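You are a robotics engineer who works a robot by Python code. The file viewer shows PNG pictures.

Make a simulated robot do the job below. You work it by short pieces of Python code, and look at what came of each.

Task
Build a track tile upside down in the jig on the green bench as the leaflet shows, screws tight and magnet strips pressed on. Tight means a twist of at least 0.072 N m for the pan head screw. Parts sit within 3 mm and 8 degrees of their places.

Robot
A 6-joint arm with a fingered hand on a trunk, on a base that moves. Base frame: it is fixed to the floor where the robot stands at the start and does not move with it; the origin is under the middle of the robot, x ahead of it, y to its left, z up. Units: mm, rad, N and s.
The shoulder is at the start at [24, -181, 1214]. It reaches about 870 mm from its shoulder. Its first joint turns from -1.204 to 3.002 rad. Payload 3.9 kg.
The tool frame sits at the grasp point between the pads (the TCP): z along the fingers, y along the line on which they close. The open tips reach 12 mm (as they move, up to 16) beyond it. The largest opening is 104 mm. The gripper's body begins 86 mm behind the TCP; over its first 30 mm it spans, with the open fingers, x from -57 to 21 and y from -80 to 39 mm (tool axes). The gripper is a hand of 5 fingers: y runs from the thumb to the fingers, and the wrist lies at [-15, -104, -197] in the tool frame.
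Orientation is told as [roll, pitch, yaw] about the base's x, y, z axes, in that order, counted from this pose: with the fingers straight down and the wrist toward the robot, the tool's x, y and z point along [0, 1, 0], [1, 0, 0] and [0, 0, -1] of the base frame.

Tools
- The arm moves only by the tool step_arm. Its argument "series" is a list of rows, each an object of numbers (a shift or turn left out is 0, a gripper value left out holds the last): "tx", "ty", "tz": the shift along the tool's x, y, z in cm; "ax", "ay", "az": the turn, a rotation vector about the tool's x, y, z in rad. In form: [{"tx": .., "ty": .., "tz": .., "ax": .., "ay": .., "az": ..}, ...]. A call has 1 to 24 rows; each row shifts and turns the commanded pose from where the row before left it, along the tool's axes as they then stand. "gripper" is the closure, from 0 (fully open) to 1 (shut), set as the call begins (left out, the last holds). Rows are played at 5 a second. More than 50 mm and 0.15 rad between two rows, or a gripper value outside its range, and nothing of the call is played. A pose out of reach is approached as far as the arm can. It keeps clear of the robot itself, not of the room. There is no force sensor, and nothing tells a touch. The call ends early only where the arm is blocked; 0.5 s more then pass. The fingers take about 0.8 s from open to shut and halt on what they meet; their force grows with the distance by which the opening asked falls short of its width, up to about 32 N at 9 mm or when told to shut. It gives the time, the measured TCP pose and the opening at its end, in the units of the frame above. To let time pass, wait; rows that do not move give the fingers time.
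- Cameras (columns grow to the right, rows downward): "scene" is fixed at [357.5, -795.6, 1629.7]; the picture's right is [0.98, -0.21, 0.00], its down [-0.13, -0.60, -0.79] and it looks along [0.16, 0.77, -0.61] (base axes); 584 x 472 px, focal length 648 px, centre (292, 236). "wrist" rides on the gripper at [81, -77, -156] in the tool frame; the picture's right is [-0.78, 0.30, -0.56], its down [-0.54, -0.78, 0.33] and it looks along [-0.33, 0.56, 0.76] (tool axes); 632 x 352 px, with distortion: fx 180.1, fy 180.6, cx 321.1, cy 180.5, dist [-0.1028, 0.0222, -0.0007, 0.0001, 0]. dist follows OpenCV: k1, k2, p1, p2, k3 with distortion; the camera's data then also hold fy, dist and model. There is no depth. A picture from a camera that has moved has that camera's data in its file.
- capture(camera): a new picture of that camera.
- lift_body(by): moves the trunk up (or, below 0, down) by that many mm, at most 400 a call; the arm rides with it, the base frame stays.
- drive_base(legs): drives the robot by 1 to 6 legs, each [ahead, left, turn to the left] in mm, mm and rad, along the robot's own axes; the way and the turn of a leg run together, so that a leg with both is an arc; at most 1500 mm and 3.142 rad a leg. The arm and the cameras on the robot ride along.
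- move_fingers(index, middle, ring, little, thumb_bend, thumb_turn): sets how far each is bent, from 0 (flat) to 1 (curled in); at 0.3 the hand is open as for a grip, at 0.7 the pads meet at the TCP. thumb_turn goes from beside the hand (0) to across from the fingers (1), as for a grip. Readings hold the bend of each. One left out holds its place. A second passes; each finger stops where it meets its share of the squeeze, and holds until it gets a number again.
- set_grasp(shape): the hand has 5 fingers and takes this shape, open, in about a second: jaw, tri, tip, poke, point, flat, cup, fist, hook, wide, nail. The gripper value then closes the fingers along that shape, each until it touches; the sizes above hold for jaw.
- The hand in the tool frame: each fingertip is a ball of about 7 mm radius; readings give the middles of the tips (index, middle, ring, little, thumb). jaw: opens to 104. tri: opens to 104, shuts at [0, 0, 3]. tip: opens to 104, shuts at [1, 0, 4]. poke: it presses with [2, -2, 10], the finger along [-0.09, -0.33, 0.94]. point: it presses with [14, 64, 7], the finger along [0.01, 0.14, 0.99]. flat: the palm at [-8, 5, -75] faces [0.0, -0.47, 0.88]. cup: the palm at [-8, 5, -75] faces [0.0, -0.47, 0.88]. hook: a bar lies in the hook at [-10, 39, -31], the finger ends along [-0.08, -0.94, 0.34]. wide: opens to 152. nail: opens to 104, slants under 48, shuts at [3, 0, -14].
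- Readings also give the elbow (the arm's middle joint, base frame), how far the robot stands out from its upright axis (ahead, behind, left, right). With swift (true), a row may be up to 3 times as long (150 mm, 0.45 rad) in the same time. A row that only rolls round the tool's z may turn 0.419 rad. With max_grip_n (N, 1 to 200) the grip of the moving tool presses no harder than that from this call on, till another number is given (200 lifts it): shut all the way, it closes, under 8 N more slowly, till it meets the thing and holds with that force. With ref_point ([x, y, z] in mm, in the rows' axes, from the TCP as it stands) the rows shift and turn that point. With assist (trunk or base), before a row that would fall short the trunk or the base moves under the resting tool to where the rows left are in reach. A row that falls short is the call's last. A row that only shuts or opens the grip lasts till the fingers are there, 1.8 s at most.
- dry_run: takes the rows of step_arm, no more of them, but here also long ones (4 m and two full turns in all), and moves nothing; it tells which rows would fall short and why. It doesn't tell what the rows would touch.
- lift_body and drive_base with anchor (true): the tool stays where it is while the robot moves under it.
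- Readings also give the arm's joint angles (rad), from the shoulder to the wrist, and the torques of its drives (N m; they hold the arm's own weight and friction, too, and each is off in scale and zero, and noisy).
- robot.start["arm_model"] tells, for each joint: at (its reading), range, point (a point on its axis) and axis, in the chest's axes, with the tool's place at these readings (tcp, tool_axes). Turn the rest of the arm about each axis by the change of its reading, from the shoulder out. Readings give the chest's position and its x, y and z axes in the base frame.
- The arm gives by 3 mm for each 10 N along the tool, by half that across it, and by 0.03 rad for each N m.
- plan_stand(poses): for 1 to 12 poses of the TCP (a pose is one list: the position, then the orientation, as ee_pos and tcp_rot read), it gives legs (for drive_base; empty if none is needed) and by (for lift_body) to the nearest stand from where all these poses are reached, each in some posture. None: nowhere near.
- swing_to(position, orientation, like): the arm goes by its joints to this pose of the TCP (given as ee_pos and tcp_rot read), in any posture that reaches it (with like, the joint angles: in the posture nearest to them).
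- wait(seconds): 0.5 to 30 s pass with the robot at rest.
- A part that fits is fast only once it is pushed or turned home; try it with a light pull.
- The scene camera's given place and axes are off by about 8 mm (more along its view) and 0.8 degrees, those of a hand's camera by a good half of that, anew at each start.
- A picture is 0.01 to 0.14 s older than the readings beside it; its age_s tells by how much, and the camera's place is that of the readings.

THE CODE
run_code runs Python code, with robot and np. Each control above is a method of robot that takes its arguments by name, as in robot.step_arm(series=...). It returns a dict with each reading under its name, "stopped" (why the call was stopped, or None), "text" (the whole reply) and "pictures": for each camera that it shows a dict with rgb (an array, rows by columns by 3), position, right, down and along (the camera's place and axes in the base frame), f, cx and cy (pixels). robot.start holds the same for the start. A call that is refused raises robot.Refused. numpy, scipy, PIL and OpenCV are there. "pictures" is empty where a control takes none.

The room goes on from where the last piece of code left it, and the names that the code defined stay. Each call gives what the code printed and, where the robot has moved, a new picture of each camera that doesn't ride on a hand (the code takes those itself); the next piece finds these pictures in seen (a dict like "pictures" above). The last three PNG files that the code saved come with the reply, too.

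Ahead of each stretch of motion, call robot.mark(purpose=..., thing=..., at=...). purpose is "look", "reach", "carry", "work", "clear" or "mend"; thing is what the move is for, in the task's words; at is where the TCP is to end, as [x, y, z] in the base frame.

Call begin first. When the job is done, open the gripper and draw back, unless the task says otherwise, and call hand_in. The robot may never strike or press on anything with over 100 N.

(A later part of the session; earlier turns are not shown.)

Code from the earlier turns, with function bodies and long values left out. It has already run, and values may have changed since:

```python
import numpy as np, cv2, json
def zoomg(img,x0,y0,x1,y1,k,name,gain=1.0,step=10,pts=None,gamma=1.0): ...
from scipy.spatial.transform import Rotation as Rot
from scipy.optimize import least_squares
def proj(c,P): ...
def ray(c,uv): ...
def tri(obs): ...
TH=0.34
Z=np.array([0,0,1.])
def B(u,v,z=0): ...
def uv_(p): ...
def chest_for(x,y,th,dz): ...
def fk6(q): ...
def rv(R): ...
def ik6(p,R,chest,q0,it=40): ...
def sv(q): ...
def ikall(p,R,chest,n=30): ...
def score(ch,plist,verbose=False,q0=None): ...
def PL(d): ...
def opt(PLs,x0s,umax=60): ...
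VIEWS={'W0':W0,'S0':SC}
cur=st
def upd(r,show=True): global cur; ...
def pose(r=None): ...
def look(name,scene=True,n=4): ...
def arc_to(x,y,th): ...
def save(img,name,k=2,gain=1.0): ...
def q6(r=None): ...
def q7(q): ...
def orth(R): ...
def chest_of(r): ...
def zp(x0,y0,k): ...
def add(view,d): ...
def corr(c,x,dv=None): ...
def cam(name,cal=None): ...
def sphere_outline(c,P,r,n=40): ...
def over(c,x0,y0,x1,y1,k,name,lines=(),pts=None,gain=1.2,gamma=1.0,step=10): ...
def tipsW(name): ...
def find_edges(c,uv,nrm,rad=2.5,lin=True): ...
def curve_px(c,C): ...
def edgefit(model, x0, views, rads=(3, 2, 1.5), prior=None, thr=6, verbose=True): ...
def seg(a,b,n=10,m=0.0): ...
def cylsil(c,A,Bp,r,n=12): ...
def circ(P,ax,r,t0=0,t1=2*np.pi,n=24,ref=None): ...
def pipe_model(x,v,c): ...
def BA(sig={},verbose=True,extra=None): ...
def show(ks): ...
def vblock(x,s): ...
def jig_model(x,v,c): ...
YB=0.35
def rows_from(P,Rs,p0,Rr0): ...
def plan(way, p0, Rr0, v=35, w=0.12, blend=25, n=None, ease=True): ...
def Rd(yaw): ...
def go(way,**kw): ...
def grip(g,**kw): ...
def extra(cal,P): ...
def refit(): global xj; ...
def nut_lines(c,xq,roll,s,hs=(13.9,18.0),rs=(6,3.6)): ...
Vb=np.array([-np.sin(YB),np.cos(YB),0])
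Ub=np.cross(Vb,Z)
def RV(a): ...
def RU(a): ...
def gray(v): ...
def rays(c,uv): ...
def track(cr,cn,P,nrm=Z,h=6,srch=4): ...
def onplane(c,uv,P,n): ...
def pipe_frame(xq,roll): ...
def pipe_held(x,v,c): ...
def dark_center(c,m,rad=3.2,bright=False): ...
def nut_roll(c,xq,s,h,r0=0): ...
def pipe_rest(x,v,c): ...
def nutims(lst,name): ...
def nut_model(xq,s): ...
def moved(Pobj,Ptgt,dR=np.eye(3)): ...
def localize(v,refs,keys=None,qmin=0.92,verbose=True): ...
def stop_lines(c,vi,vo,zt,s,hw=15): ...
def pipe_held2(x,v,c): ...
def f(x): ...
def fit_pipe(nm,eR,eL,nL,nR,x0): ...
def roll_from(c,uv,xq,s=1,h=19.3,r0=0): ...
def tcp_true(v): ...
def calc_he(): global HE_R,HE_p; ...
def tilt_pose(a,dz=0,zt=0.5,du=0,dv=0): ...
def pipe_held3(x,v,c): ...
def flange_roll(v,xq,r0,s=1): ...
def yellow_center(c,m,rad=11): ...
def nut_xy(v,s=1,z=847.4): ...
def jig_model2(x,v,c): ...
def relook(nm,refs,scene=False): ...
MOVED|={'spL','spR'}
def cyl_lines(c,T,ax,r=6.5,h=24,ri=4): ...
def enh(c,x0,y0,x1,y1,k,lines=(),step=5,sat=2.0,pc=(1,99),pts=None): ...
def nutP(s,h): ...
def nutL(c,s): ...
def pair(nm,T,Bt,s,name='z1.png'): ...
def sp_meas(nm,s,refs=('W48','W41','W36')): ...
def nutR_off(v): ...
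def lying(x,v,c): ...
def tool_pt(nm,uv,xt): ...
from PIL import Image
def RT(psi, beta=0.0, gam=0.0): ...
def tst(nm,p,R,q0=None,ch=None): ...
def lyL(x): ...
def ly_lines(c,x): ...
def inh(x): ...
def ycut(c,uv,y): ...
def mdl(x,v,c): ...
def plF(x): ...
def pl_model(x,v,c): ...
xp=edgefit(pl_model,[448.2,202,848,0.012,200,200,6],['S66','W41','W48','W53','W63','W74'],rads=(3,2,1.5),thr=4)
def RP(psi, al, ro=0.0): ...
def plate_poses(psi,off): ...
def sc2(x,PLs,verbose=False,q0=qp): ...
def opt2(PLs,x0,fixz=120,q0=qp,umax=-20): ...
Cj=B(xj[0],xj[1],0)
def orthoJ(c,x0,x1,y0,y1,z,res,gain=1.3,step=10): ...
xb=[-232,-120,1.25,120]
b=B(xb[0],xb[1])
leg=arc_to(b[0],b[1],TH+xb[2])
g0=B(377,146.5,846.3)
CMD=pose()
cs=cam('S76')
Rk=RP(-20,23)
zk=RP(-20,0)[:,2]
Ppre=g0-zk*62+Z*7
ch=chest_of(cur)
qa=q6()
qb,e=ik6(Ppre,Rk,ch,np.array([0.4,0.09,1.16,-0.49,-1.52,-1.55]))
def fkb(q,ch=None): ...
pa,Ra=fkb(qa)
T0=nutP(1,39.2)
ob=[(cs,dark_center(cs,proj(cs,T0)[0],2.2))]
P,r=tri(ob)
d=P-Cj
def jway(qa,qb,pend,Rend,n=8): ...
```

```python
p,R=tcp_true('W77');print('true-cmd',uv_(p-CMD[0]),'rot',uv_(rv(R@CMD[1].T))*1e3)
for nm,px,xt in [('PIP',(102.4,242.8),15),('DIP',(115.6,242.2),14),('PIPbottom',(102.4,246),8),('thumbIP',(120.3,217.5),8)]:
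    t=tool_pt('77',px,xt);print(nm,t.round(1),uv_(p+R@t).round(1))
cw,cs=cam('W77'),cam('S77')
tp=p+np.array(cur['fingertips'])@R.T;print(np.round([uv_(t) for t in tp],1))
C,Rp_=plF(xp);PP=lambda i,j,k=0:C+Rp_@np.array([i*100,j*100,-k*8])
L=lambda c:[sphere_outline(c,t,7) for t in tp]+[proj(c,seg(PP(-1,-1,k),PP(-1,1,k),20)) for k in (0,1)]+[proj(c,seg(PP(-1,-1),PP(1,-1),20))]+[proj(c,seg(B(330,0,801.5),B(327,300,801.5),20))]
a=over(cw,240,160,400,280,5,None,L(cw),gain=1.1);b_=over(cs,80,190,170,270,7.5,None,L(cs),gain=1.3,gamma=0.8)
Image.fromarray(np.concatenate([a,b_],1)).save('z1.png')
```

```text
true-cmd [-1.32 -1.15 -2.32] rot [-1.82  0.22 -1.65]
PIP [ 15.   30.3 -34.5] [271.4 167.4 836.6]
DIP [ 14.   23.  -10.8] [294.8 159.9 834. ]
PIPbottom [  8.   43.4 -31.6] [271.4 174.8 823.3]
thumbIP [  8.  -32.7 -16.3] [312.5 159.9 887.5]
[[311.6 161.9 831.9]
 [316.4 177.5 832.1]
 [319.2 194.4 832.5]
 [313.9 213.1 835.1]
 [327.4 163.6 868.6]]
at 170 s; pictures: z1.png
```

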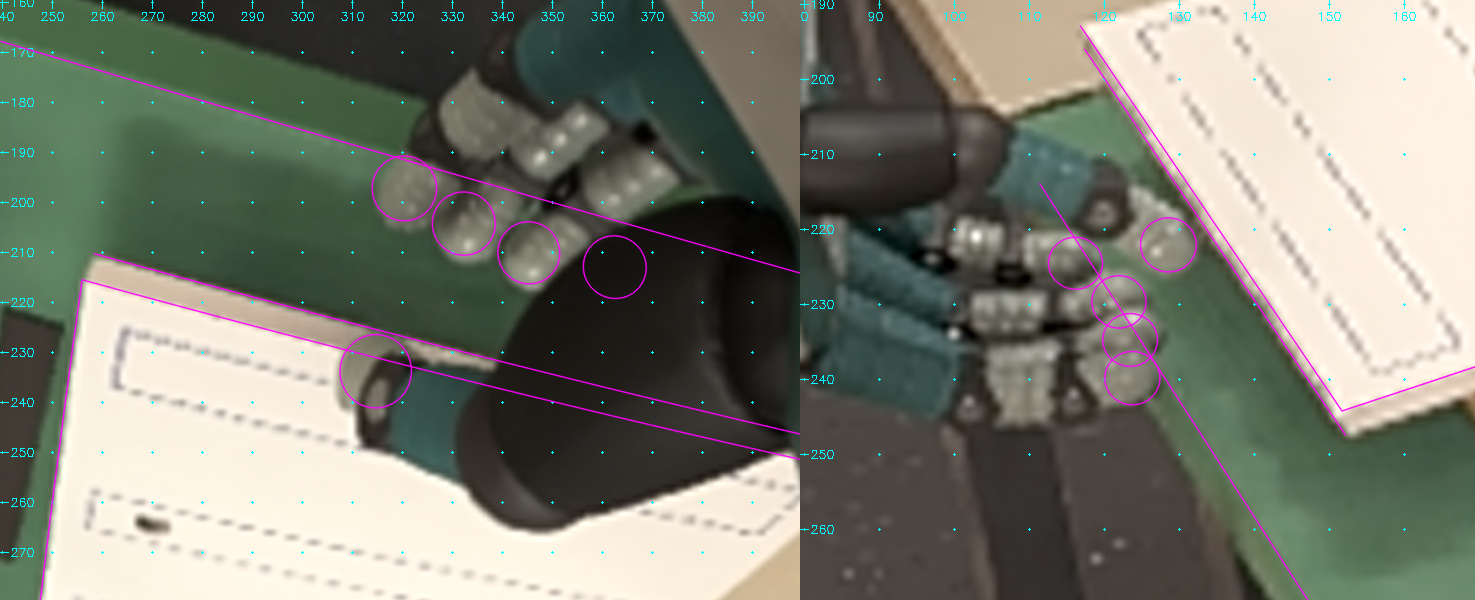

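```python
def tl(P): return R.T@(P-p)
Ls=[]
for px in [(102.4,242.8),(115.6,242.2)]:
    d=ray(cs,px);pts=np.array([p+R@tool_pt('77',px,xt) for xt in (0,5,10,15,20,25)]);Ls.append(proj(cw,pts));print([tl(k).round(1) for k in pts[::2]],proj(cw,pts).round(1).tolist())
a=enh(cw,305,150,375,215,13,Ls,pts=np.concatenate(Ls),sat=1.3,pc=(1,97));b_=enh(cs,80,215,135,252,13*65/37,sat=1.3)
Image.fromarray(a).save('z1.png')
```

```text
[array([ -0. ,  41.9, -32.3]), array([ 10. ,  34.1, -33.7]), array([ 20. ,  26.4, -35.2])] [[351.4, 172.1], [347.6, 172.0], [343.5, 171.9], [339.1, 171.8], [334.6, 171.7], [329.8, 171.6]]
[array([ 0. , 33.7, -8.5]), array([ 10. ,  26.1, -10.2]), array([ 20. ,  18.4, -11.8])] [[335.0, 185.8], [331.1, 186.0], [327.0, 186.2], [322.6, 186.3], [318.1, 186.5], [313.3, 186.7]]
at 170 s; pictures: z1.png
```

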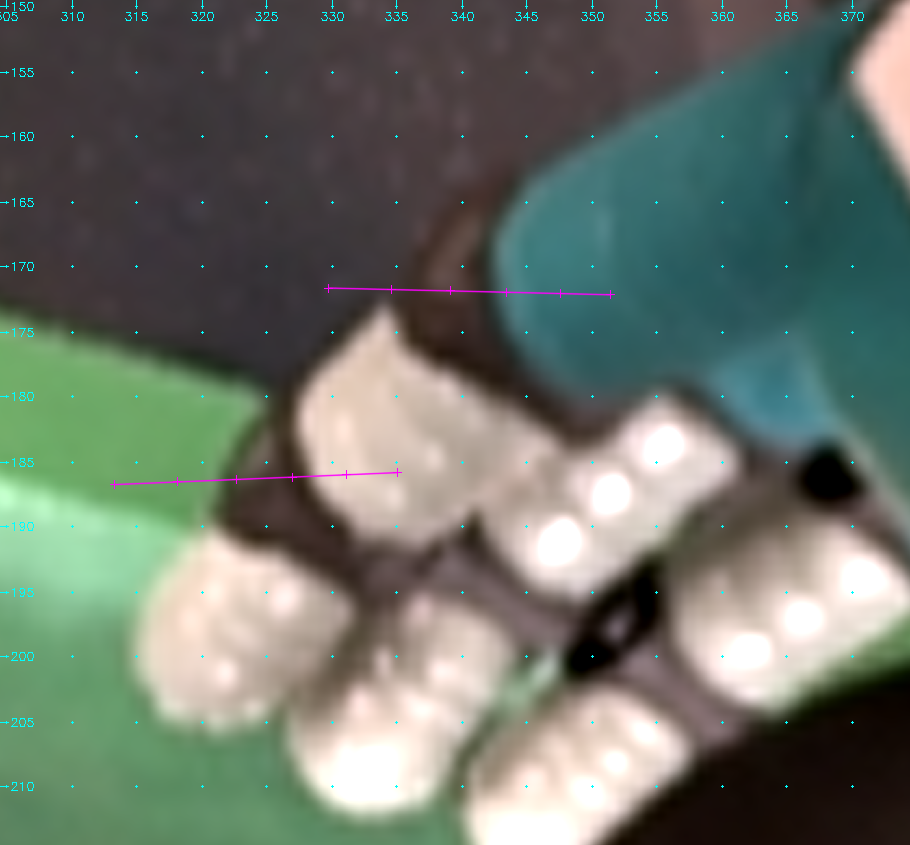

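```python
Rk=RP(-20,10);g0=B(377,146.5,845.6);offc=B(1,1,1.8)
go([(g0-zk*38+Z*2+offc,RP(-20,13)),(g0+offc,Rk)],v=14,w=0.1,blend=10)
look('78',n=6);localize('W78',['W77'])
p,R=tcp_true('W78');print('true-cmd',uv_(p-CMD[0]),'true-g0',uv_(p-g0))
cw,cs=cam('W78'),cam('S78')
tp=p+np.array(cur['fingertips'])@R.T;print(np.round([uv_(t) for t in tp],1))
L=lambda c:[sphere_outline(c,t,7) for t in tp]+[proj(c,seg(PP(-1,-1,k),PP(-1,1,k),20)) for k in (0,1)]+[proj(c,seg(PP(-1,-1),PP(1,-1),20))]
a=over(cw,240,160,400,280,5,None,L(cw),gain=1.1);b_=over(cs,100,190,190,270,7.5,None,L(cs),gain=1.3,gamma=0.8)
Image.fromarray(np.concatenate([a,b_],1)).save('z1.png')
```

```text
t 171.9 stop None pos [307.7, 266.7, 847.6] uv [379.  148.8 847.6] rpy [-0.022, 1.396, 3.111] open 23.8
   q [0.426, 0.168, 0.0, 0.873, -0.618, -1.328, -1.431] tq [10.93, 6.29, 0.87, 3.91, -0.96, 0.01, 0.16] elbow uv [  52.  -28. 1054.]
   err uvz [1.  1.3 0.2] rot mrad [ 3.7 -1.1  0.1]
loc W78 29 ['sAfl', 'sAfr'] rms 0.06 dv [-0.29 -0.98 -0.91] [ 0.4   0.3  -0.53]
true-cmd [ 1.89  0.49 -1.41] true-g0 [2.89 1.49 0.39]
[[378.2 142.  826.5]
 [384.5 157.7 829.1]
 [385.7 174.5 826.3]
 [380.2 193.2 826.4]
 [385.9 146.4 865.5]]
at 172 s; pictures: scene, z1.png
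```

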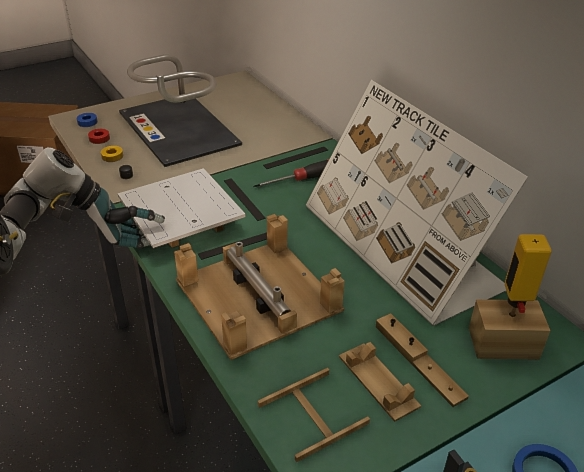

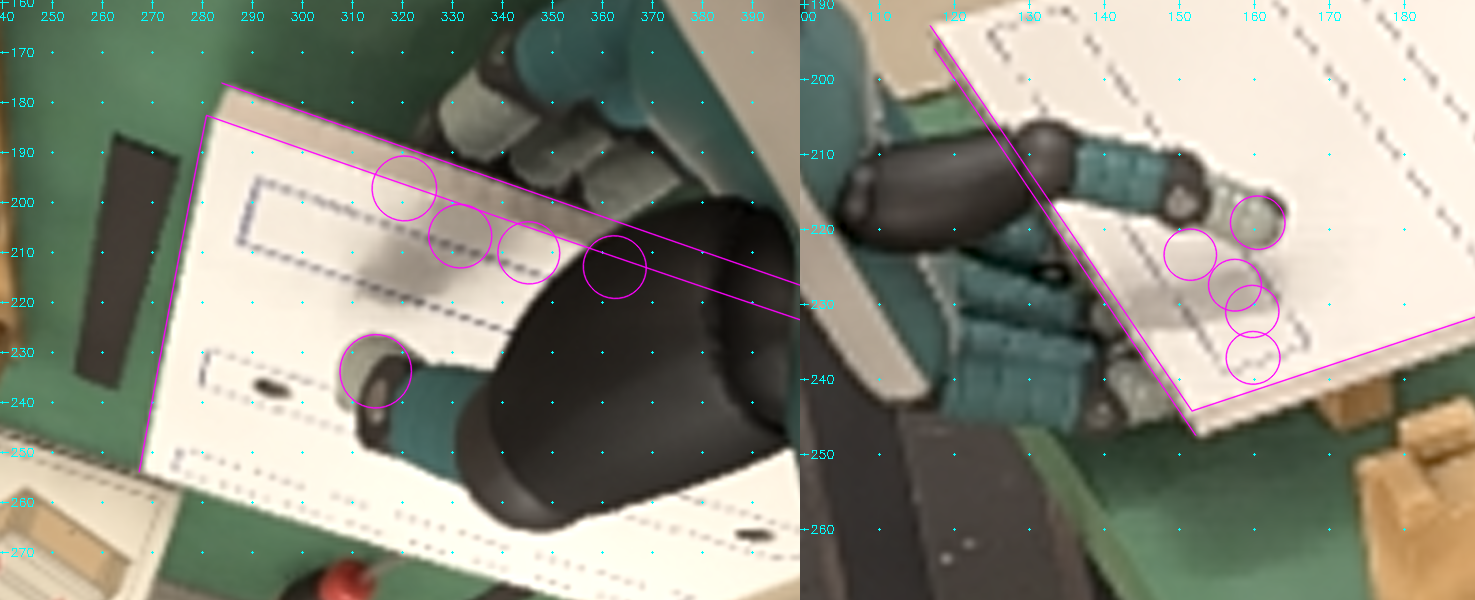

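```python
tq0=np.array(cur['joint torques'])
go([(CMD[0]+B(-1.5,0,0.3),CMD[1])],n=1,hold=4,gripper=1.0,max_grip_n=200)
print(cur['fingertips'],cur['bend'])
look('79',n=6);localize('W79',['W78','W77'])
p,R=tcp_true('W79');print('true-cmd',uv_(p-CMD[0]))
cw,cs=cam('W79'),cam('S79')
tp=p+np.array(cur['fingertips'])@R.T;print(np.round([uv_(t) for t in tp],1))
a=over(cw,240,160,400,280,5,None,L(cw),gain=1.1);b_=over(cs,100,160,260,270,5.4546,None,L(cs),gain=1.3,gamma=0.8)
Image.fromarray(np.concatenate([a,b_[:600]],1)).save('z1.png')
```

```text
t 174.0 stop None pos [307.0, 266.2, 846.2] uv [378.2 148.6 846.2] rpy [0.036, 1.397, -3.114] open 3.4
   q [0.424, 0.164, 0.0, 0.869, -0.627, -1.335, -1.433] tq [13.69, 6.59, 1.1, 6.02, -2.27, -0.17, 0.25] elbow uv [  52.  -27. 1054.]
   err uvz [ 1.7  1.1 -1.5] rot mrad [-6.1  1.3  1.2]
[[5.4, 9.0, 4.3], [-11.5, 9.0, 3.2], [-28.2, 8.8, 0.9], [-43.4, 11.1, -11.8], [0.7, -7.4, 1.7]] [0.69, 0.69, 0.68, 0.69, 0.68, 1.0]
loc W79 29 ['sAfl', 'sAfr'] rms 0.05 dv [ 0.4  -1.76 -0.15] [-0.44  0.1  -0.77]
true-cmd [ 1.28 -0.11 -2.05]
[[378.4 141.3 836.1]
 [383.2 157.6 836.2]
 [386.9 174.  836.6]
 [379.9 192.7 836.5]
 [380.3 145.8 852.7]]
at 174 s; pictures: scene, z1.png
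```

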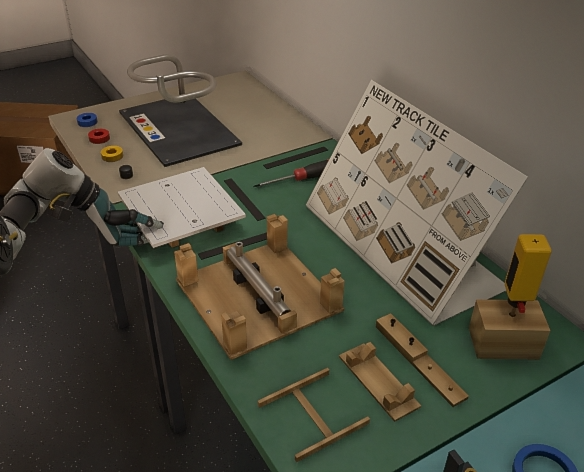

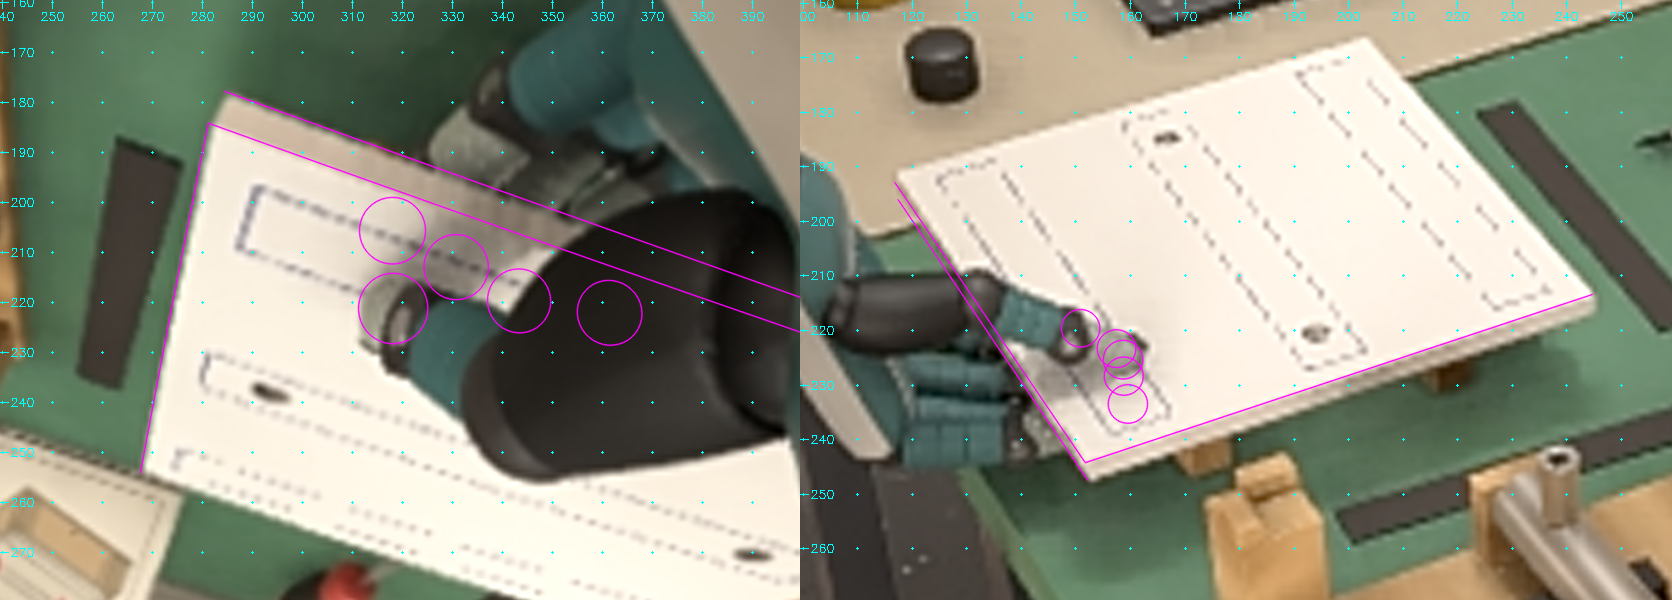

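```python
MOVED|={'plFL','plFR','plBL','plBR','phL','phR'}
def plP(x): return np.array(x[:3]),Rot.from_rotvec(x[3:6]).as_matrix()@Rot.from_rotvec([0,0,YB]).as_matrix()
def pl6(x,v,c):
    C,Rq=plP(x);P=lambda i,j,k=0:C+Rq@np.array([i*100.05,j*100.05,-k*8])
    if v[0]=='S': return [seg(P(-1,1),P(1,1),16,.05),seg(P(1,1),P(1,-1),16,.05),seg(P(-1,-1,1),P(1,-1,1),16,.05),seg(P(-1,1,1),P(-1,0.3,1),8,.05)]
    return [seg(P(-1,-1),P(1,-1),16,.05),seg(P(1,-1),P(1,0.6),16,.05),seg(P(-1,-1,1),P(-1,-0.75,1),8,.05)]
def pl_fit(nm,x0,rads=(5,3,2,1.5),show_=True,views=None):
    x=edgefit(pl6,x0,views or ['S'+nm,'W'+nm],rads=rads,thr=4,prior=[30,30,30,.3,.3,.3]);C,Rq=plP(x);d=C-Cj
    print('plate centre rel jig',round(d@Ub,1),round(d@Vb,1),'z',C[2].round(1),'rot uvz mrad',(np.array([x[3:6]@Ub,x[3:6]@Vb,x[5]])*1e3).round(1))
    if show_:
        cw,cs=cam('W'+nm),cam('S'+nm);m=proj(cs,C)[0].round().astype(int)
        a=over(cw,230,150,430,300,4.5,None,[proj(cw,k) for k in pl6(x,'W',cw)],gain=1.0,step=20);b_=over(cs,m[0]-100,m[1]-75,m[0]+100,m[1]+75,4.5,None,[proj(cs,k) for k in pl6(x,'S',cs)],gain=1.2,gamma=0.9,step=20)
        Image.fromarray(np.concatenate([a,b_],1)).save('z1.png')
    return x
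def in_hand(nm,x):
    p,R=tcp_true('W'+nm);C,Rq=plP(x);return R.T@(C-p),R.T@Rq
def pl_pred(nm,ih):
    p,R=tcp_true('W'+nm);return np.r_[p+R@ih[0],rv(R@ih[1]@Rot.from_rotvec([0,0,-YB]).as_matrix())]
x79=pl_fit('79',np.r_[B(447.5,201.7,850),0,0,0],show_=False);ih=in_hand('79',x79)
robot.mark(purpose='carry',thing='plate',at=[float(x) for x in B(411,-131,877)])
go([(CMD[0]+Z*18,RP(-20,3))],n=4)
print(cur['fingertips'],cur['bend'])
look('80',n=6);localize('W80',['W79','W78','W77'])
x80=pl_fit('80',(pl_pred('80',ih)+x79)/2+np.r_[0,0,5,0,0,0],rads=(9,6,4,2,1.5))
```

```text
S79 ['-0.00(16)', '-0.28(16)', '0.00(16)', '0.82(8)']
W79 ['-0.00(16)', '-0.11(16)', '0.02(8)']
plate centre rel jig -28.5 280.0 z 850.0 rot uvz mrad [22.2  3.4 -5.2]
t 175.3 stop None pos [307.1, 263.8, 864.9] uv [377.5 146.3 864.9] rpy [0.026, 1.517, -3.124] open 3.2
   q [0.408, 0.145, 0.0, 0.873, -0.763, -1.351, -1.384] tq [15.26, 7.81, 0.99, 5.71, -3.06, -0.16, 0.28] elbow uv [  47.  -27. 1047.]
   err uvz [ 1.  -1.2 -0.8] rot mrad [-0.8  1.8  0.7]
[[5.9, 8.4, 3.2], [-11.5, 9.0, 3.2], [-27.2, 10.2, 0.5], [-41.9, 9.7, -12.1], [0.5, -8.7, 1.7]] [0.7, 0.69, 0.68, 0.7, 0.68, 1.0]
loc W80 29 ['sAfr'] rms 0.04 dv [-0.09 -2.68 -0.79] [-2.14  0.55 -0.56]
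S80 ['0.06(11)', '-0.13(11)', '0.09(11)', '0.13(8)']
W80 ['-0.02(13)', '-0.02(7)', '0.01(2)']
plate centre rel jig -26.3 277.9 z 872.2 rot uvz mrad [96.8 37.8 11.1]
at 175 s; pictures: scene, z1.png
```

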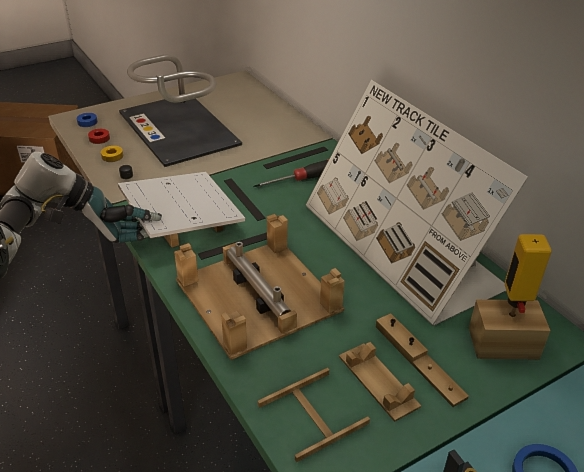

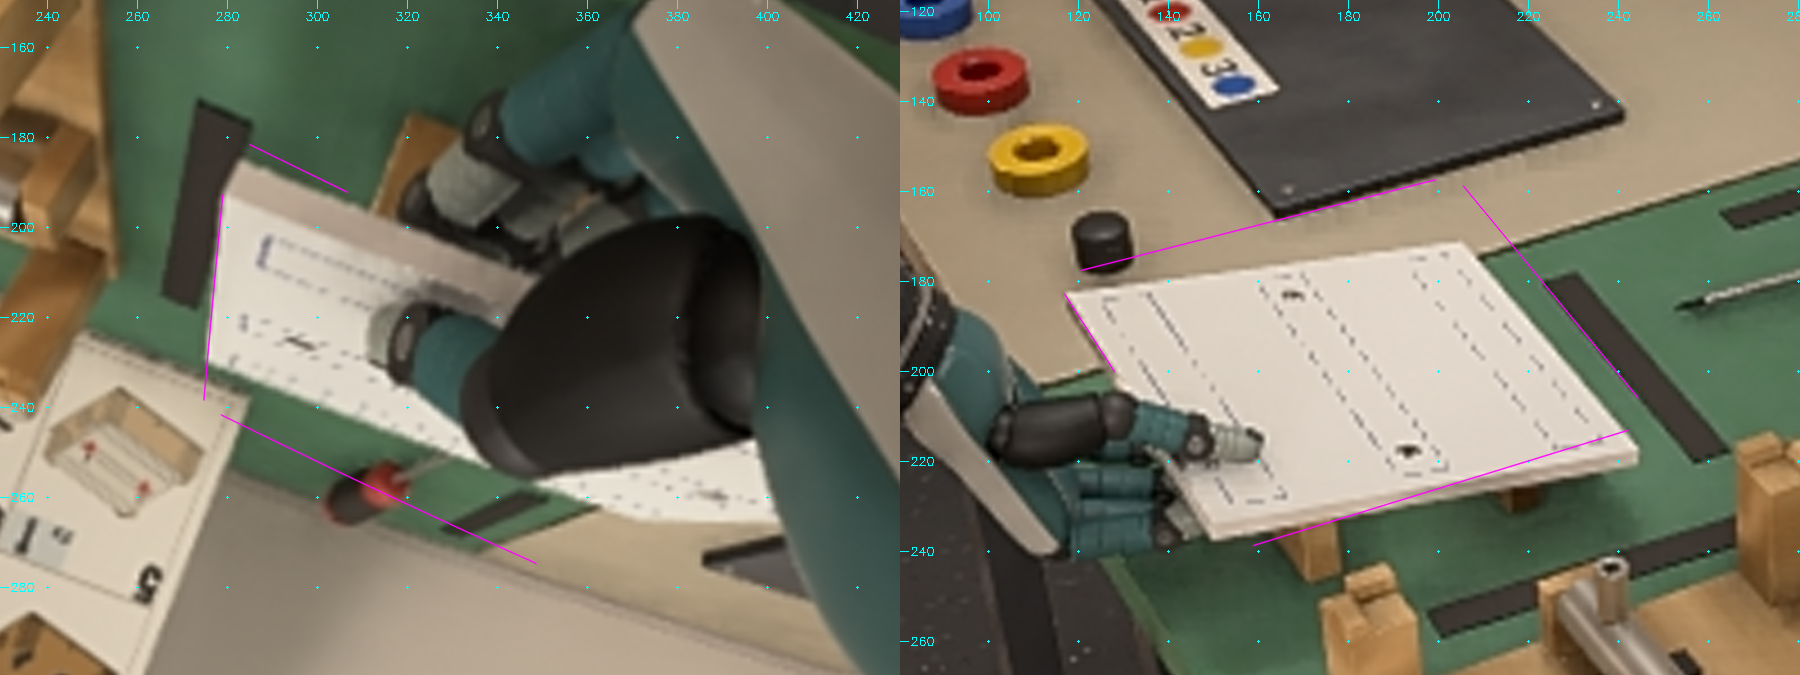

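```python
def pl_corners(obs,x0):
    def f(x):
        C,Rq=plP(x);return np.concatenate([proj(cam(v),C+Rq@np.array([i*100,j*100,0.]))[0]-uv for v,i,j,uv in obs])
    s=least_squares(f,x0);print('res',s.fun.round(1));return s.x
x80=pl_corners([('S80',-1,1,(117.5,182.7)),('S80',1,1,(205.5,171.3)),('S80',1,-1,(244.5,216.8)),('S80',-1,-1,(149.5,233.5)),('W80',-1,-1,(278.8,192.8)),('W80',1,-1,(275,229.5))],x79)
x80=pl_fit('80',x80,rads=(2,1.5))
C,Rq=plP(x80)
print('underside over back bar',[(C+Rq@np.array([60,j,-8]))[2].round(1) for j in (-70,70)])
print(in_hand('80',x80),ih)
print(np.array(cur['joint torques'])-tq0)
```

```text
res [-0.3  0.  -0.  -0.   0.2  0.5  0.1  0.2  0.1  0.2 -0.1  0.3]
S80 ['0.00(16)', '-0.16(16)', '-0.20(16)', '0.93(2)']
W80 ['0.11(16)', '-0.21(16)', '-0.10(8)']
plate centre rel jig -29.0 276.6 z 858.2 rot uvz mrad [ -3.2 154.6 -28.9]
underside over back bar [np.float64(841.4), np.float64(840.7)]
(array([-74.67,   3.51,  50.34]), array([[-0.32, -0.95, -0.05],
       [ 0.1 ,  0.02, -0.99],
       [ 0.94, -0.32,  0.09]])) (array([-76.07, -13.  ,  46.96]), array([[-0.35, -0.94,  0.03],
       [-0.16,  0.03, -0.99],
       [ 0.92, -0.35, -0.16]]))
[ 4.33  1.52  0.12  1.8  -2.1  -0.17  0.12]
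at 175 s; pictures: z1.png
```

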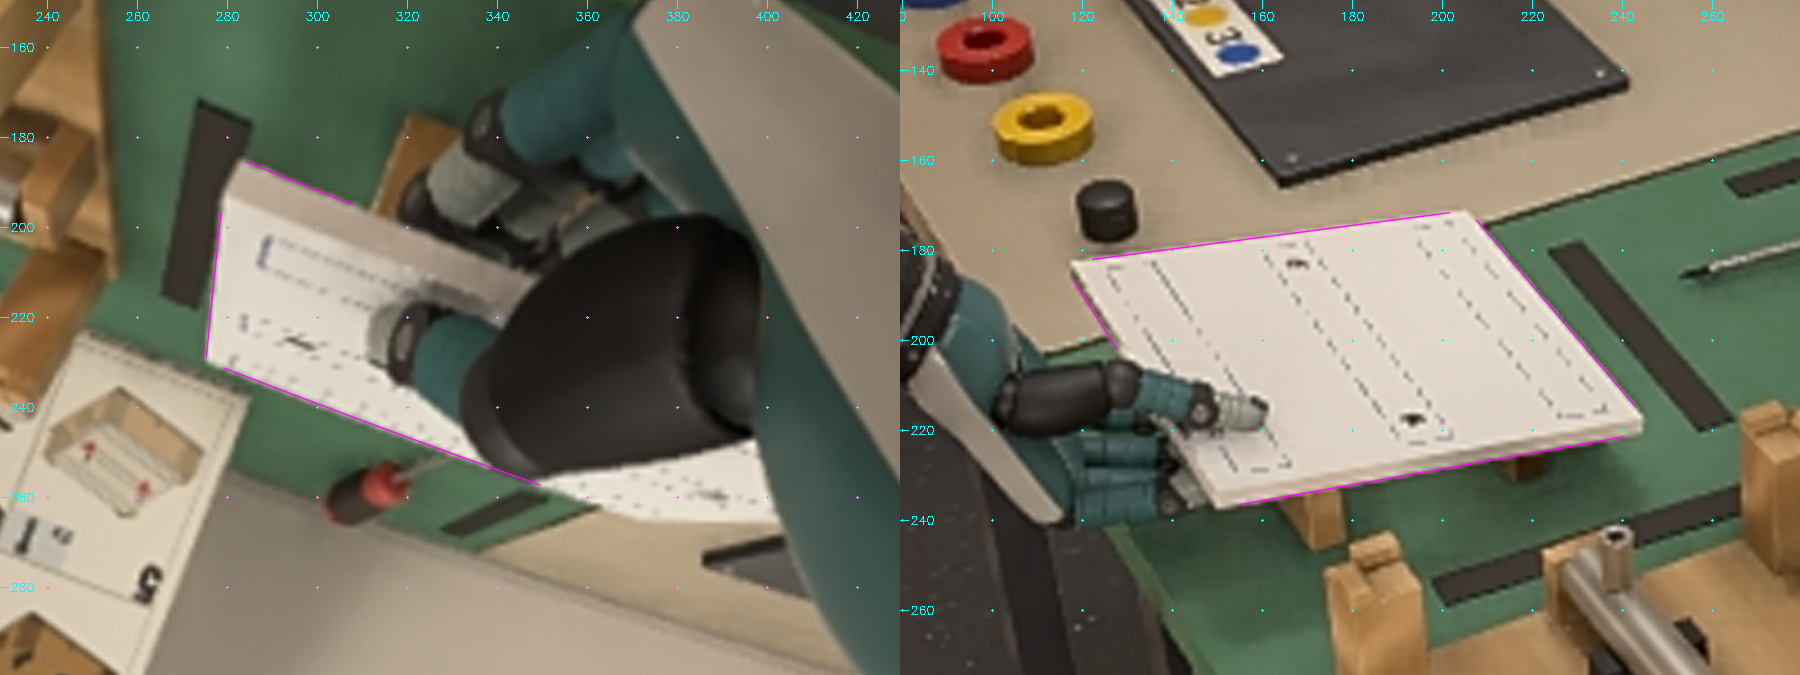

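```python
ih=in_hand('80',x80)
go([(CMD[0]+Z*1,RP(-20,-9))],n=4)
print(cur['fingertips'],cur['bend'])
look('81',n=6);localize('W81',['W80','W79','W77'])
def pl_auto(nm,cands,show_=True):
    best=None
    for x0 in cands:
        x=edgefit(pl6,x0,['S'+nm,'W'+nm],rads=(4,2.5),thr=4,prior=[30,30,30,.3,.3,.3],verbose=False);sc=0
        for v in ('S'+nm,'W'+nm):
            c=cam(v)
            for Cv in pl6(x,v,c):
                uv,n=curve_px(c,Cv);e,s=find_edges(c,uv,n,1.5);sc+=(np.minimum(s,40)*(np.abs(((e-uv)*n).sum(1))<0.6)).sum()
        if best is None or sc>best[0]: best=(sc,x)
    return pl_fit(nm,best[1],rads=(2,1.5),show_=show_)
xa=pl_pred('81',ih)
x81=pl_auto('81',[x80+(xa-x80)*t for t in (0,0.25,0.5,0.75,1)])
C,Rq=plP(x81)
print('underside over back bar',[(C+Rq@np.array([60,j,-8]))[2].round(1) for j in (-70,70)]);print(in_hand('81',x81))
```

```text
t 176.7 stop None pos [305.8, 265.7, 866.1] uv [376.9 148.5 866.1] rpy [3.124, 1.419, -0.028] open 3.2
   q [0.466, 0.119, 0.0, 0.621, -1.03, -1.3, -1.168] tq [14.65, 7.64, 0.91, 6.01, -2.75, -0.72, 0.25] elbow uv [  43.  -10. 1054.]
   err uvz [ 0.4  1.  -0.6] rot mrad [-0.7  5.9 -1.6]
[[7.1, 5.9, 4.2], [-11.5, 9.0, 3.2], [-27.6, 10.0, -0.3], [-42.2, 8.4, -13.9], [0.7, -9.8, 3.0]] [0.7, 0.7, 0.68, 0.7, 0.68, 1.0]
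loc W81 27 [] rms 0.06 dv [ 0.01 -1.24 -0.55] [ 0.67  0.58 -1.52]
S81 ['-0.09(16)', '-0.43(16)', '-0.44(16)', '0.65(8)']
W81 ['0.15(16)', '-0.55(11)', '-0.18(8)']
plate centre rel jig -27.6 277.4 z 862.4 rot uvz mrad [-84.9  66.4 -52.7]
underside over back bar [np.float64(856.7), np.float64(844.6)]
(array([-73.61,  10.52,  50.89]), array([[-0.3 , -0.95, -0.1 ],
       [ 0.2 ,  0.04, -0.98],
       [ 0.93, -0.31,  0.18]]))
at 177 s; pictures: scene, z1.png
```

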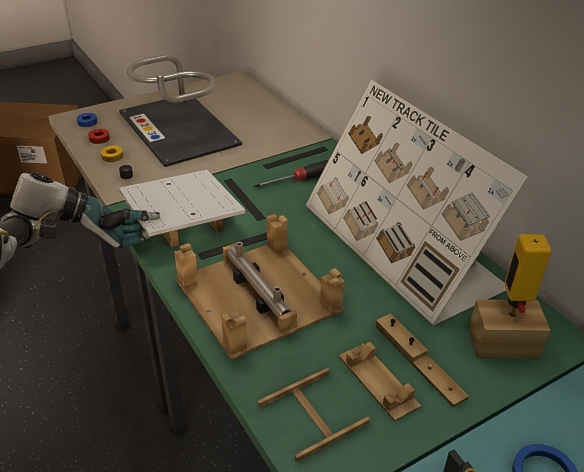

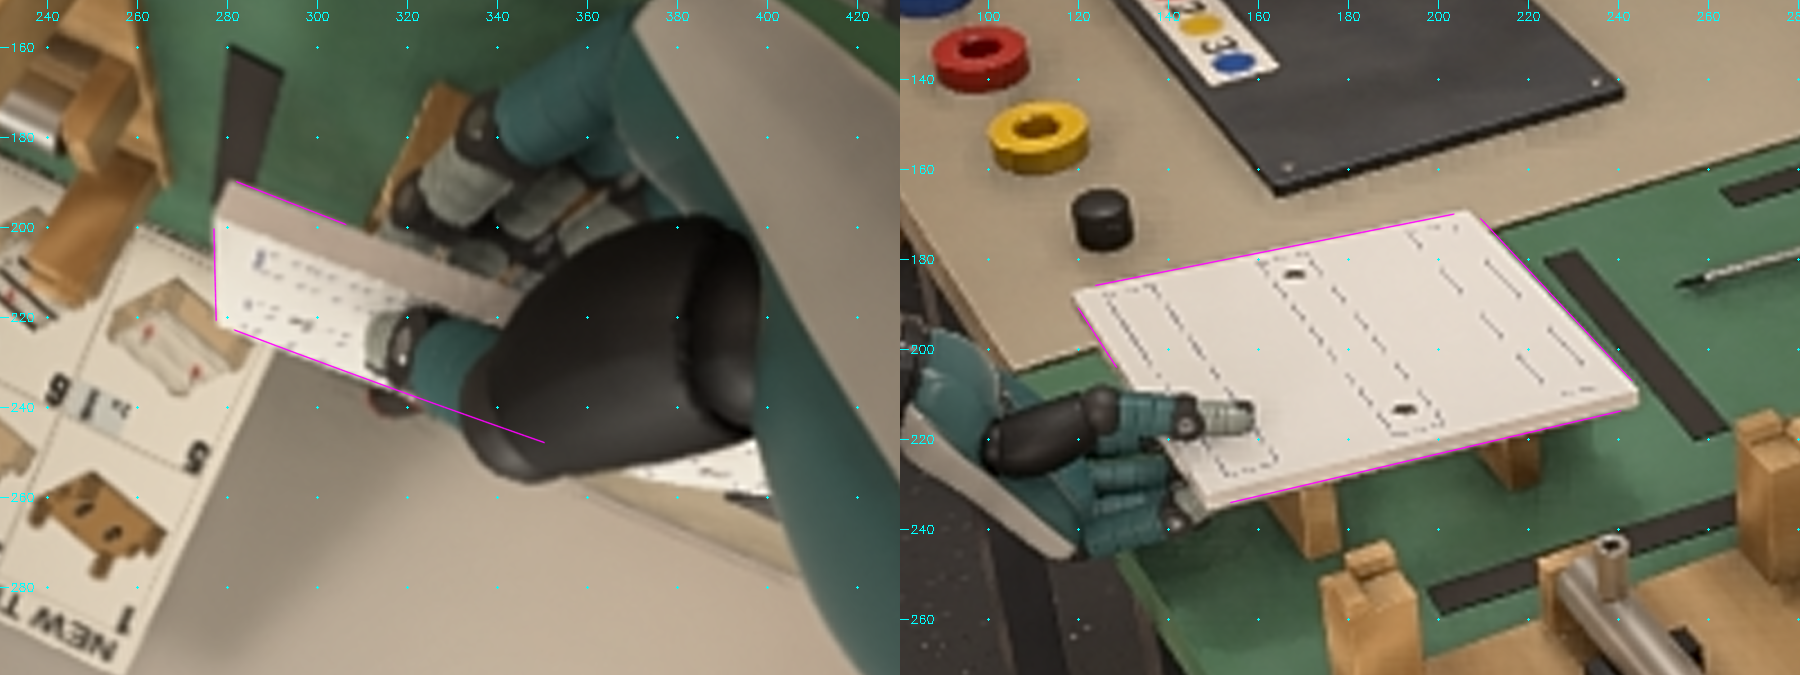

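```python
ih=in_hand('81',x81)
def pl_target(nm,x,Ct,rot=np.zeros(3)):
    # command that takes the plate from measured pose x to centre Ct / rotation rot
    C,Rq=plP(x);dR=Rot.from_rotvec(rot).as_matrix()@Rot.from_rotvec(x[3:6]).as_matrix().T;p,R=tcp_true('W'+nm)
    return (CMD[0]+(Ct+dR@(p-C))-p,dR@CMD[1])
w1=pl_target('81',x81,B(452,196,905));w2=pl_target('81',x81,B(455,170,950));w3=pl_target('81',x81,Cj+B(-8,8,950));w4=pl_target('81',x81,Cj+Z*912);w5=pl_target('81',x81,Cj+Z*881)
q=q6()
for k,w in enumerate((w1,w2,w3,w4,w5)): q=tst(str(k),w[0],w[1],q)
print(np.round([uv_(c) for c in w5[1].T],2))
go([w1],v=12,w=0.04)
look('82',n=6);localize('W82',['W81','W80','W77'])
x82=pl_auto('82',[pl_pred('82',ih)]);print(in_hand('82',x82),ih[0]);print(cur['fingertips'])
```

```text
0 [381. 140. 900.] q [ 0.33  0.15  0.91 -1.03 -1.29 -1.22] e0.0 sv69 elbow [  38.  -51. 1038.] wrist [179. 210. 966.] cam [196. 107. 937.]
1 [384. 114. 945.] q [ 0.22  0.19  1.2  -0.95 -1.39 -1.38] e0.0 sv85 elbow [  41.  -87. 1028.] wrist [ 182.  184. 1011.] cam [199.  81. 982.]
2 [ 402. -125.  945.] q [-0.56  0.65  1.78 -0.54 -1.46 -1.07] e0.0 sv78 elbow [ 107. -335. 1100.] wrist [ 200.  -55. 1011.] cam [ 216. -158.  982.]
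3 [ 410. -133.  907.] q [-0.52  0.59  1.62 -0.6  -1.34 -1.03] e0.0 sv87 elbow [  92. -325. 1085.] wrist [208. -63. 973.] cam [ 224. -166.  944.]
4 [ 410. -133.  876.] q [-0.46  0.52  1.49 -0.68 -1.26 -1.  ] e0.0 sv87 elbow [  78. -311. 1069.] wrist [208. -63. 942.] cam [ 224. -166.  913.]
[[-0.29 -0.95 -0.1 ]
 [ 0.21  0.04 -0.98]
 [ 0.93 -0.3   0.19]]
t 178.6 stop None pos [311.9, 258.8, 898.5] uv [380.4 140.  898.5] rpy [-2.643, 1.353, 0.533] open 3.2
   q [0.33, 0.14, 0.0, 0.913, -1.04, -1.302, -1.218] tq [14.32, 8.89, 1.06, 6.27, -2.98, -0.35, 0.33] elbow uv [  36.  -51. 1038.]
   err uvz [-0.7 -0.2 -1.4] rot mrad [ 1.6 -0.2 -1.1]
loc W82 26 ['sAfr'] rms 0.05 dv [-0.24 -0.3  -0.05] [-1.41 -0.6  -0.43]
S82 ['-0.02(16)', '-0.37(16)', '-0.11(16)', '0.81(8)']
W82 ['0.07(15)', '-0.28(12)', '-0.09(8)']
plate centre rel jig -26.9 272.7 z 906.5 rot uvz mrad [  8.  -15.8   0.8]
(array([-73.48,   9.7 ,  50.17]), array([[-0.3 , -0.95, -0.09],
       [ 0.2 ,  0.03, -0.98],
       [ 0.93, -0.31,  0.18]])) [-73.61  10.52  50.89]
[[7.1, 5.9, 4.2], [-11.5, 9.0, 3.2], [-27.6, 10.0, -0.3], [-42.9, 8.9, -11.6], [0.7, -9.8, 3.0]]
at 179 s; pictures: scene, z1.png
```

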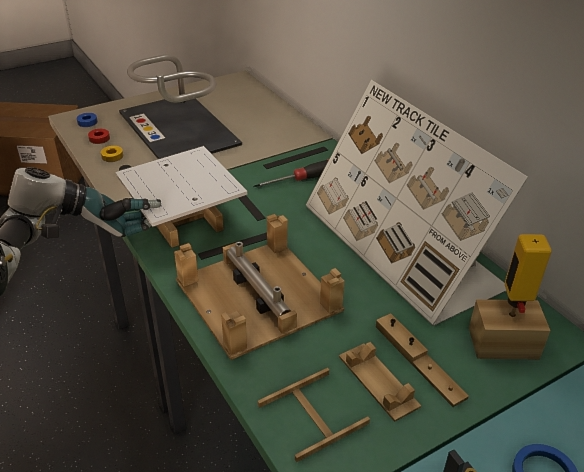

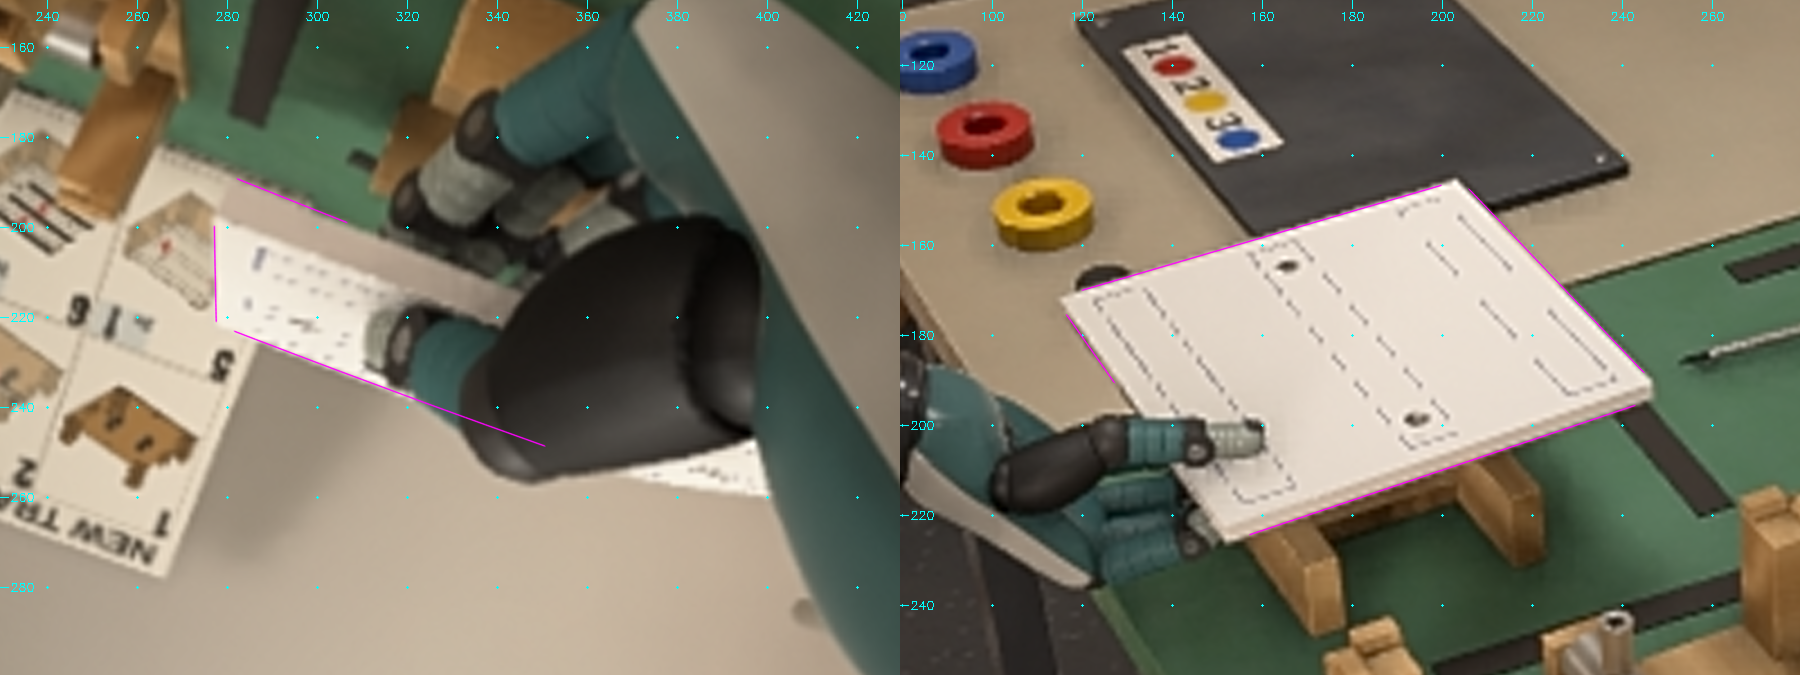

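```python
ih=in_hand('82',x82)
w2=pl_target('82',x82,B(456,165,948));w3=pl_target('82',x82,Cj+B(-4,14,948));w4=pl_target('82',x82,Cj+Z*905)
go([w2,w3,w4],v=24,w=0.04,blend=25)
look('83',n=6);localize('W83',['W82','W81','W77'])
x83=pl_auto('83',[pl_pred('83',ih)]);print(in_hand('83',x83),ih[0]);print(cur['fingertips'])
save(VIEWS['W83'],'w.png',2,1.1)
```

```text
t 183.1 stop None pos [431.1, 11.8, 897.7] uv [ 410.4 -132.6  897.7] rpy [-2.645, 1.369, 0.534] open 4.0
   q [-0.504, 0.567, 0.0, 1.613, -0.611, -1.34, -1.049] tq [1.47, 14.38, 1.12, 4.46, -2.94, -0.72, 0.27] elbow uv [  89. -323. 1077.]
   err uvz [-0.2 -0.4 -2.3] rot mrad [ 6.2 -0.3  2.6]
loc W83 18 [] rms 0.05 dv [-0.11 -1.05 -0.56] [-0.78  0.99 -3.93]
S83 ['0.03(16)', '-0.27(16)', '-0.01(16)', '0.84(8)']
W83 ['-0.08(16)', '-0.44(8)', '-0.05(8)']
plate centre rel jig 0.5 1.2 z 905.3 rot uvz mrad [40.6 14.4 18.9]
(array([-74.94,   9.69,  50.83]), array([[-0.32, -0.95, -0.06],
       [ 0.21, -0.01, -0.98],
       [ 0.92, -0.33,  0.2 ]])) [-73.48   9.7   50.17]
[[3.0, 7.1, 3.2], [-11.5, 9.0, 3.2], [-27.6, 10.0, -0.3], [-43.3, 8.6, -12.7], [-1.1, -8.8, 2.3]]
at 183 s; pictures: scene, z1.png, w.png
```

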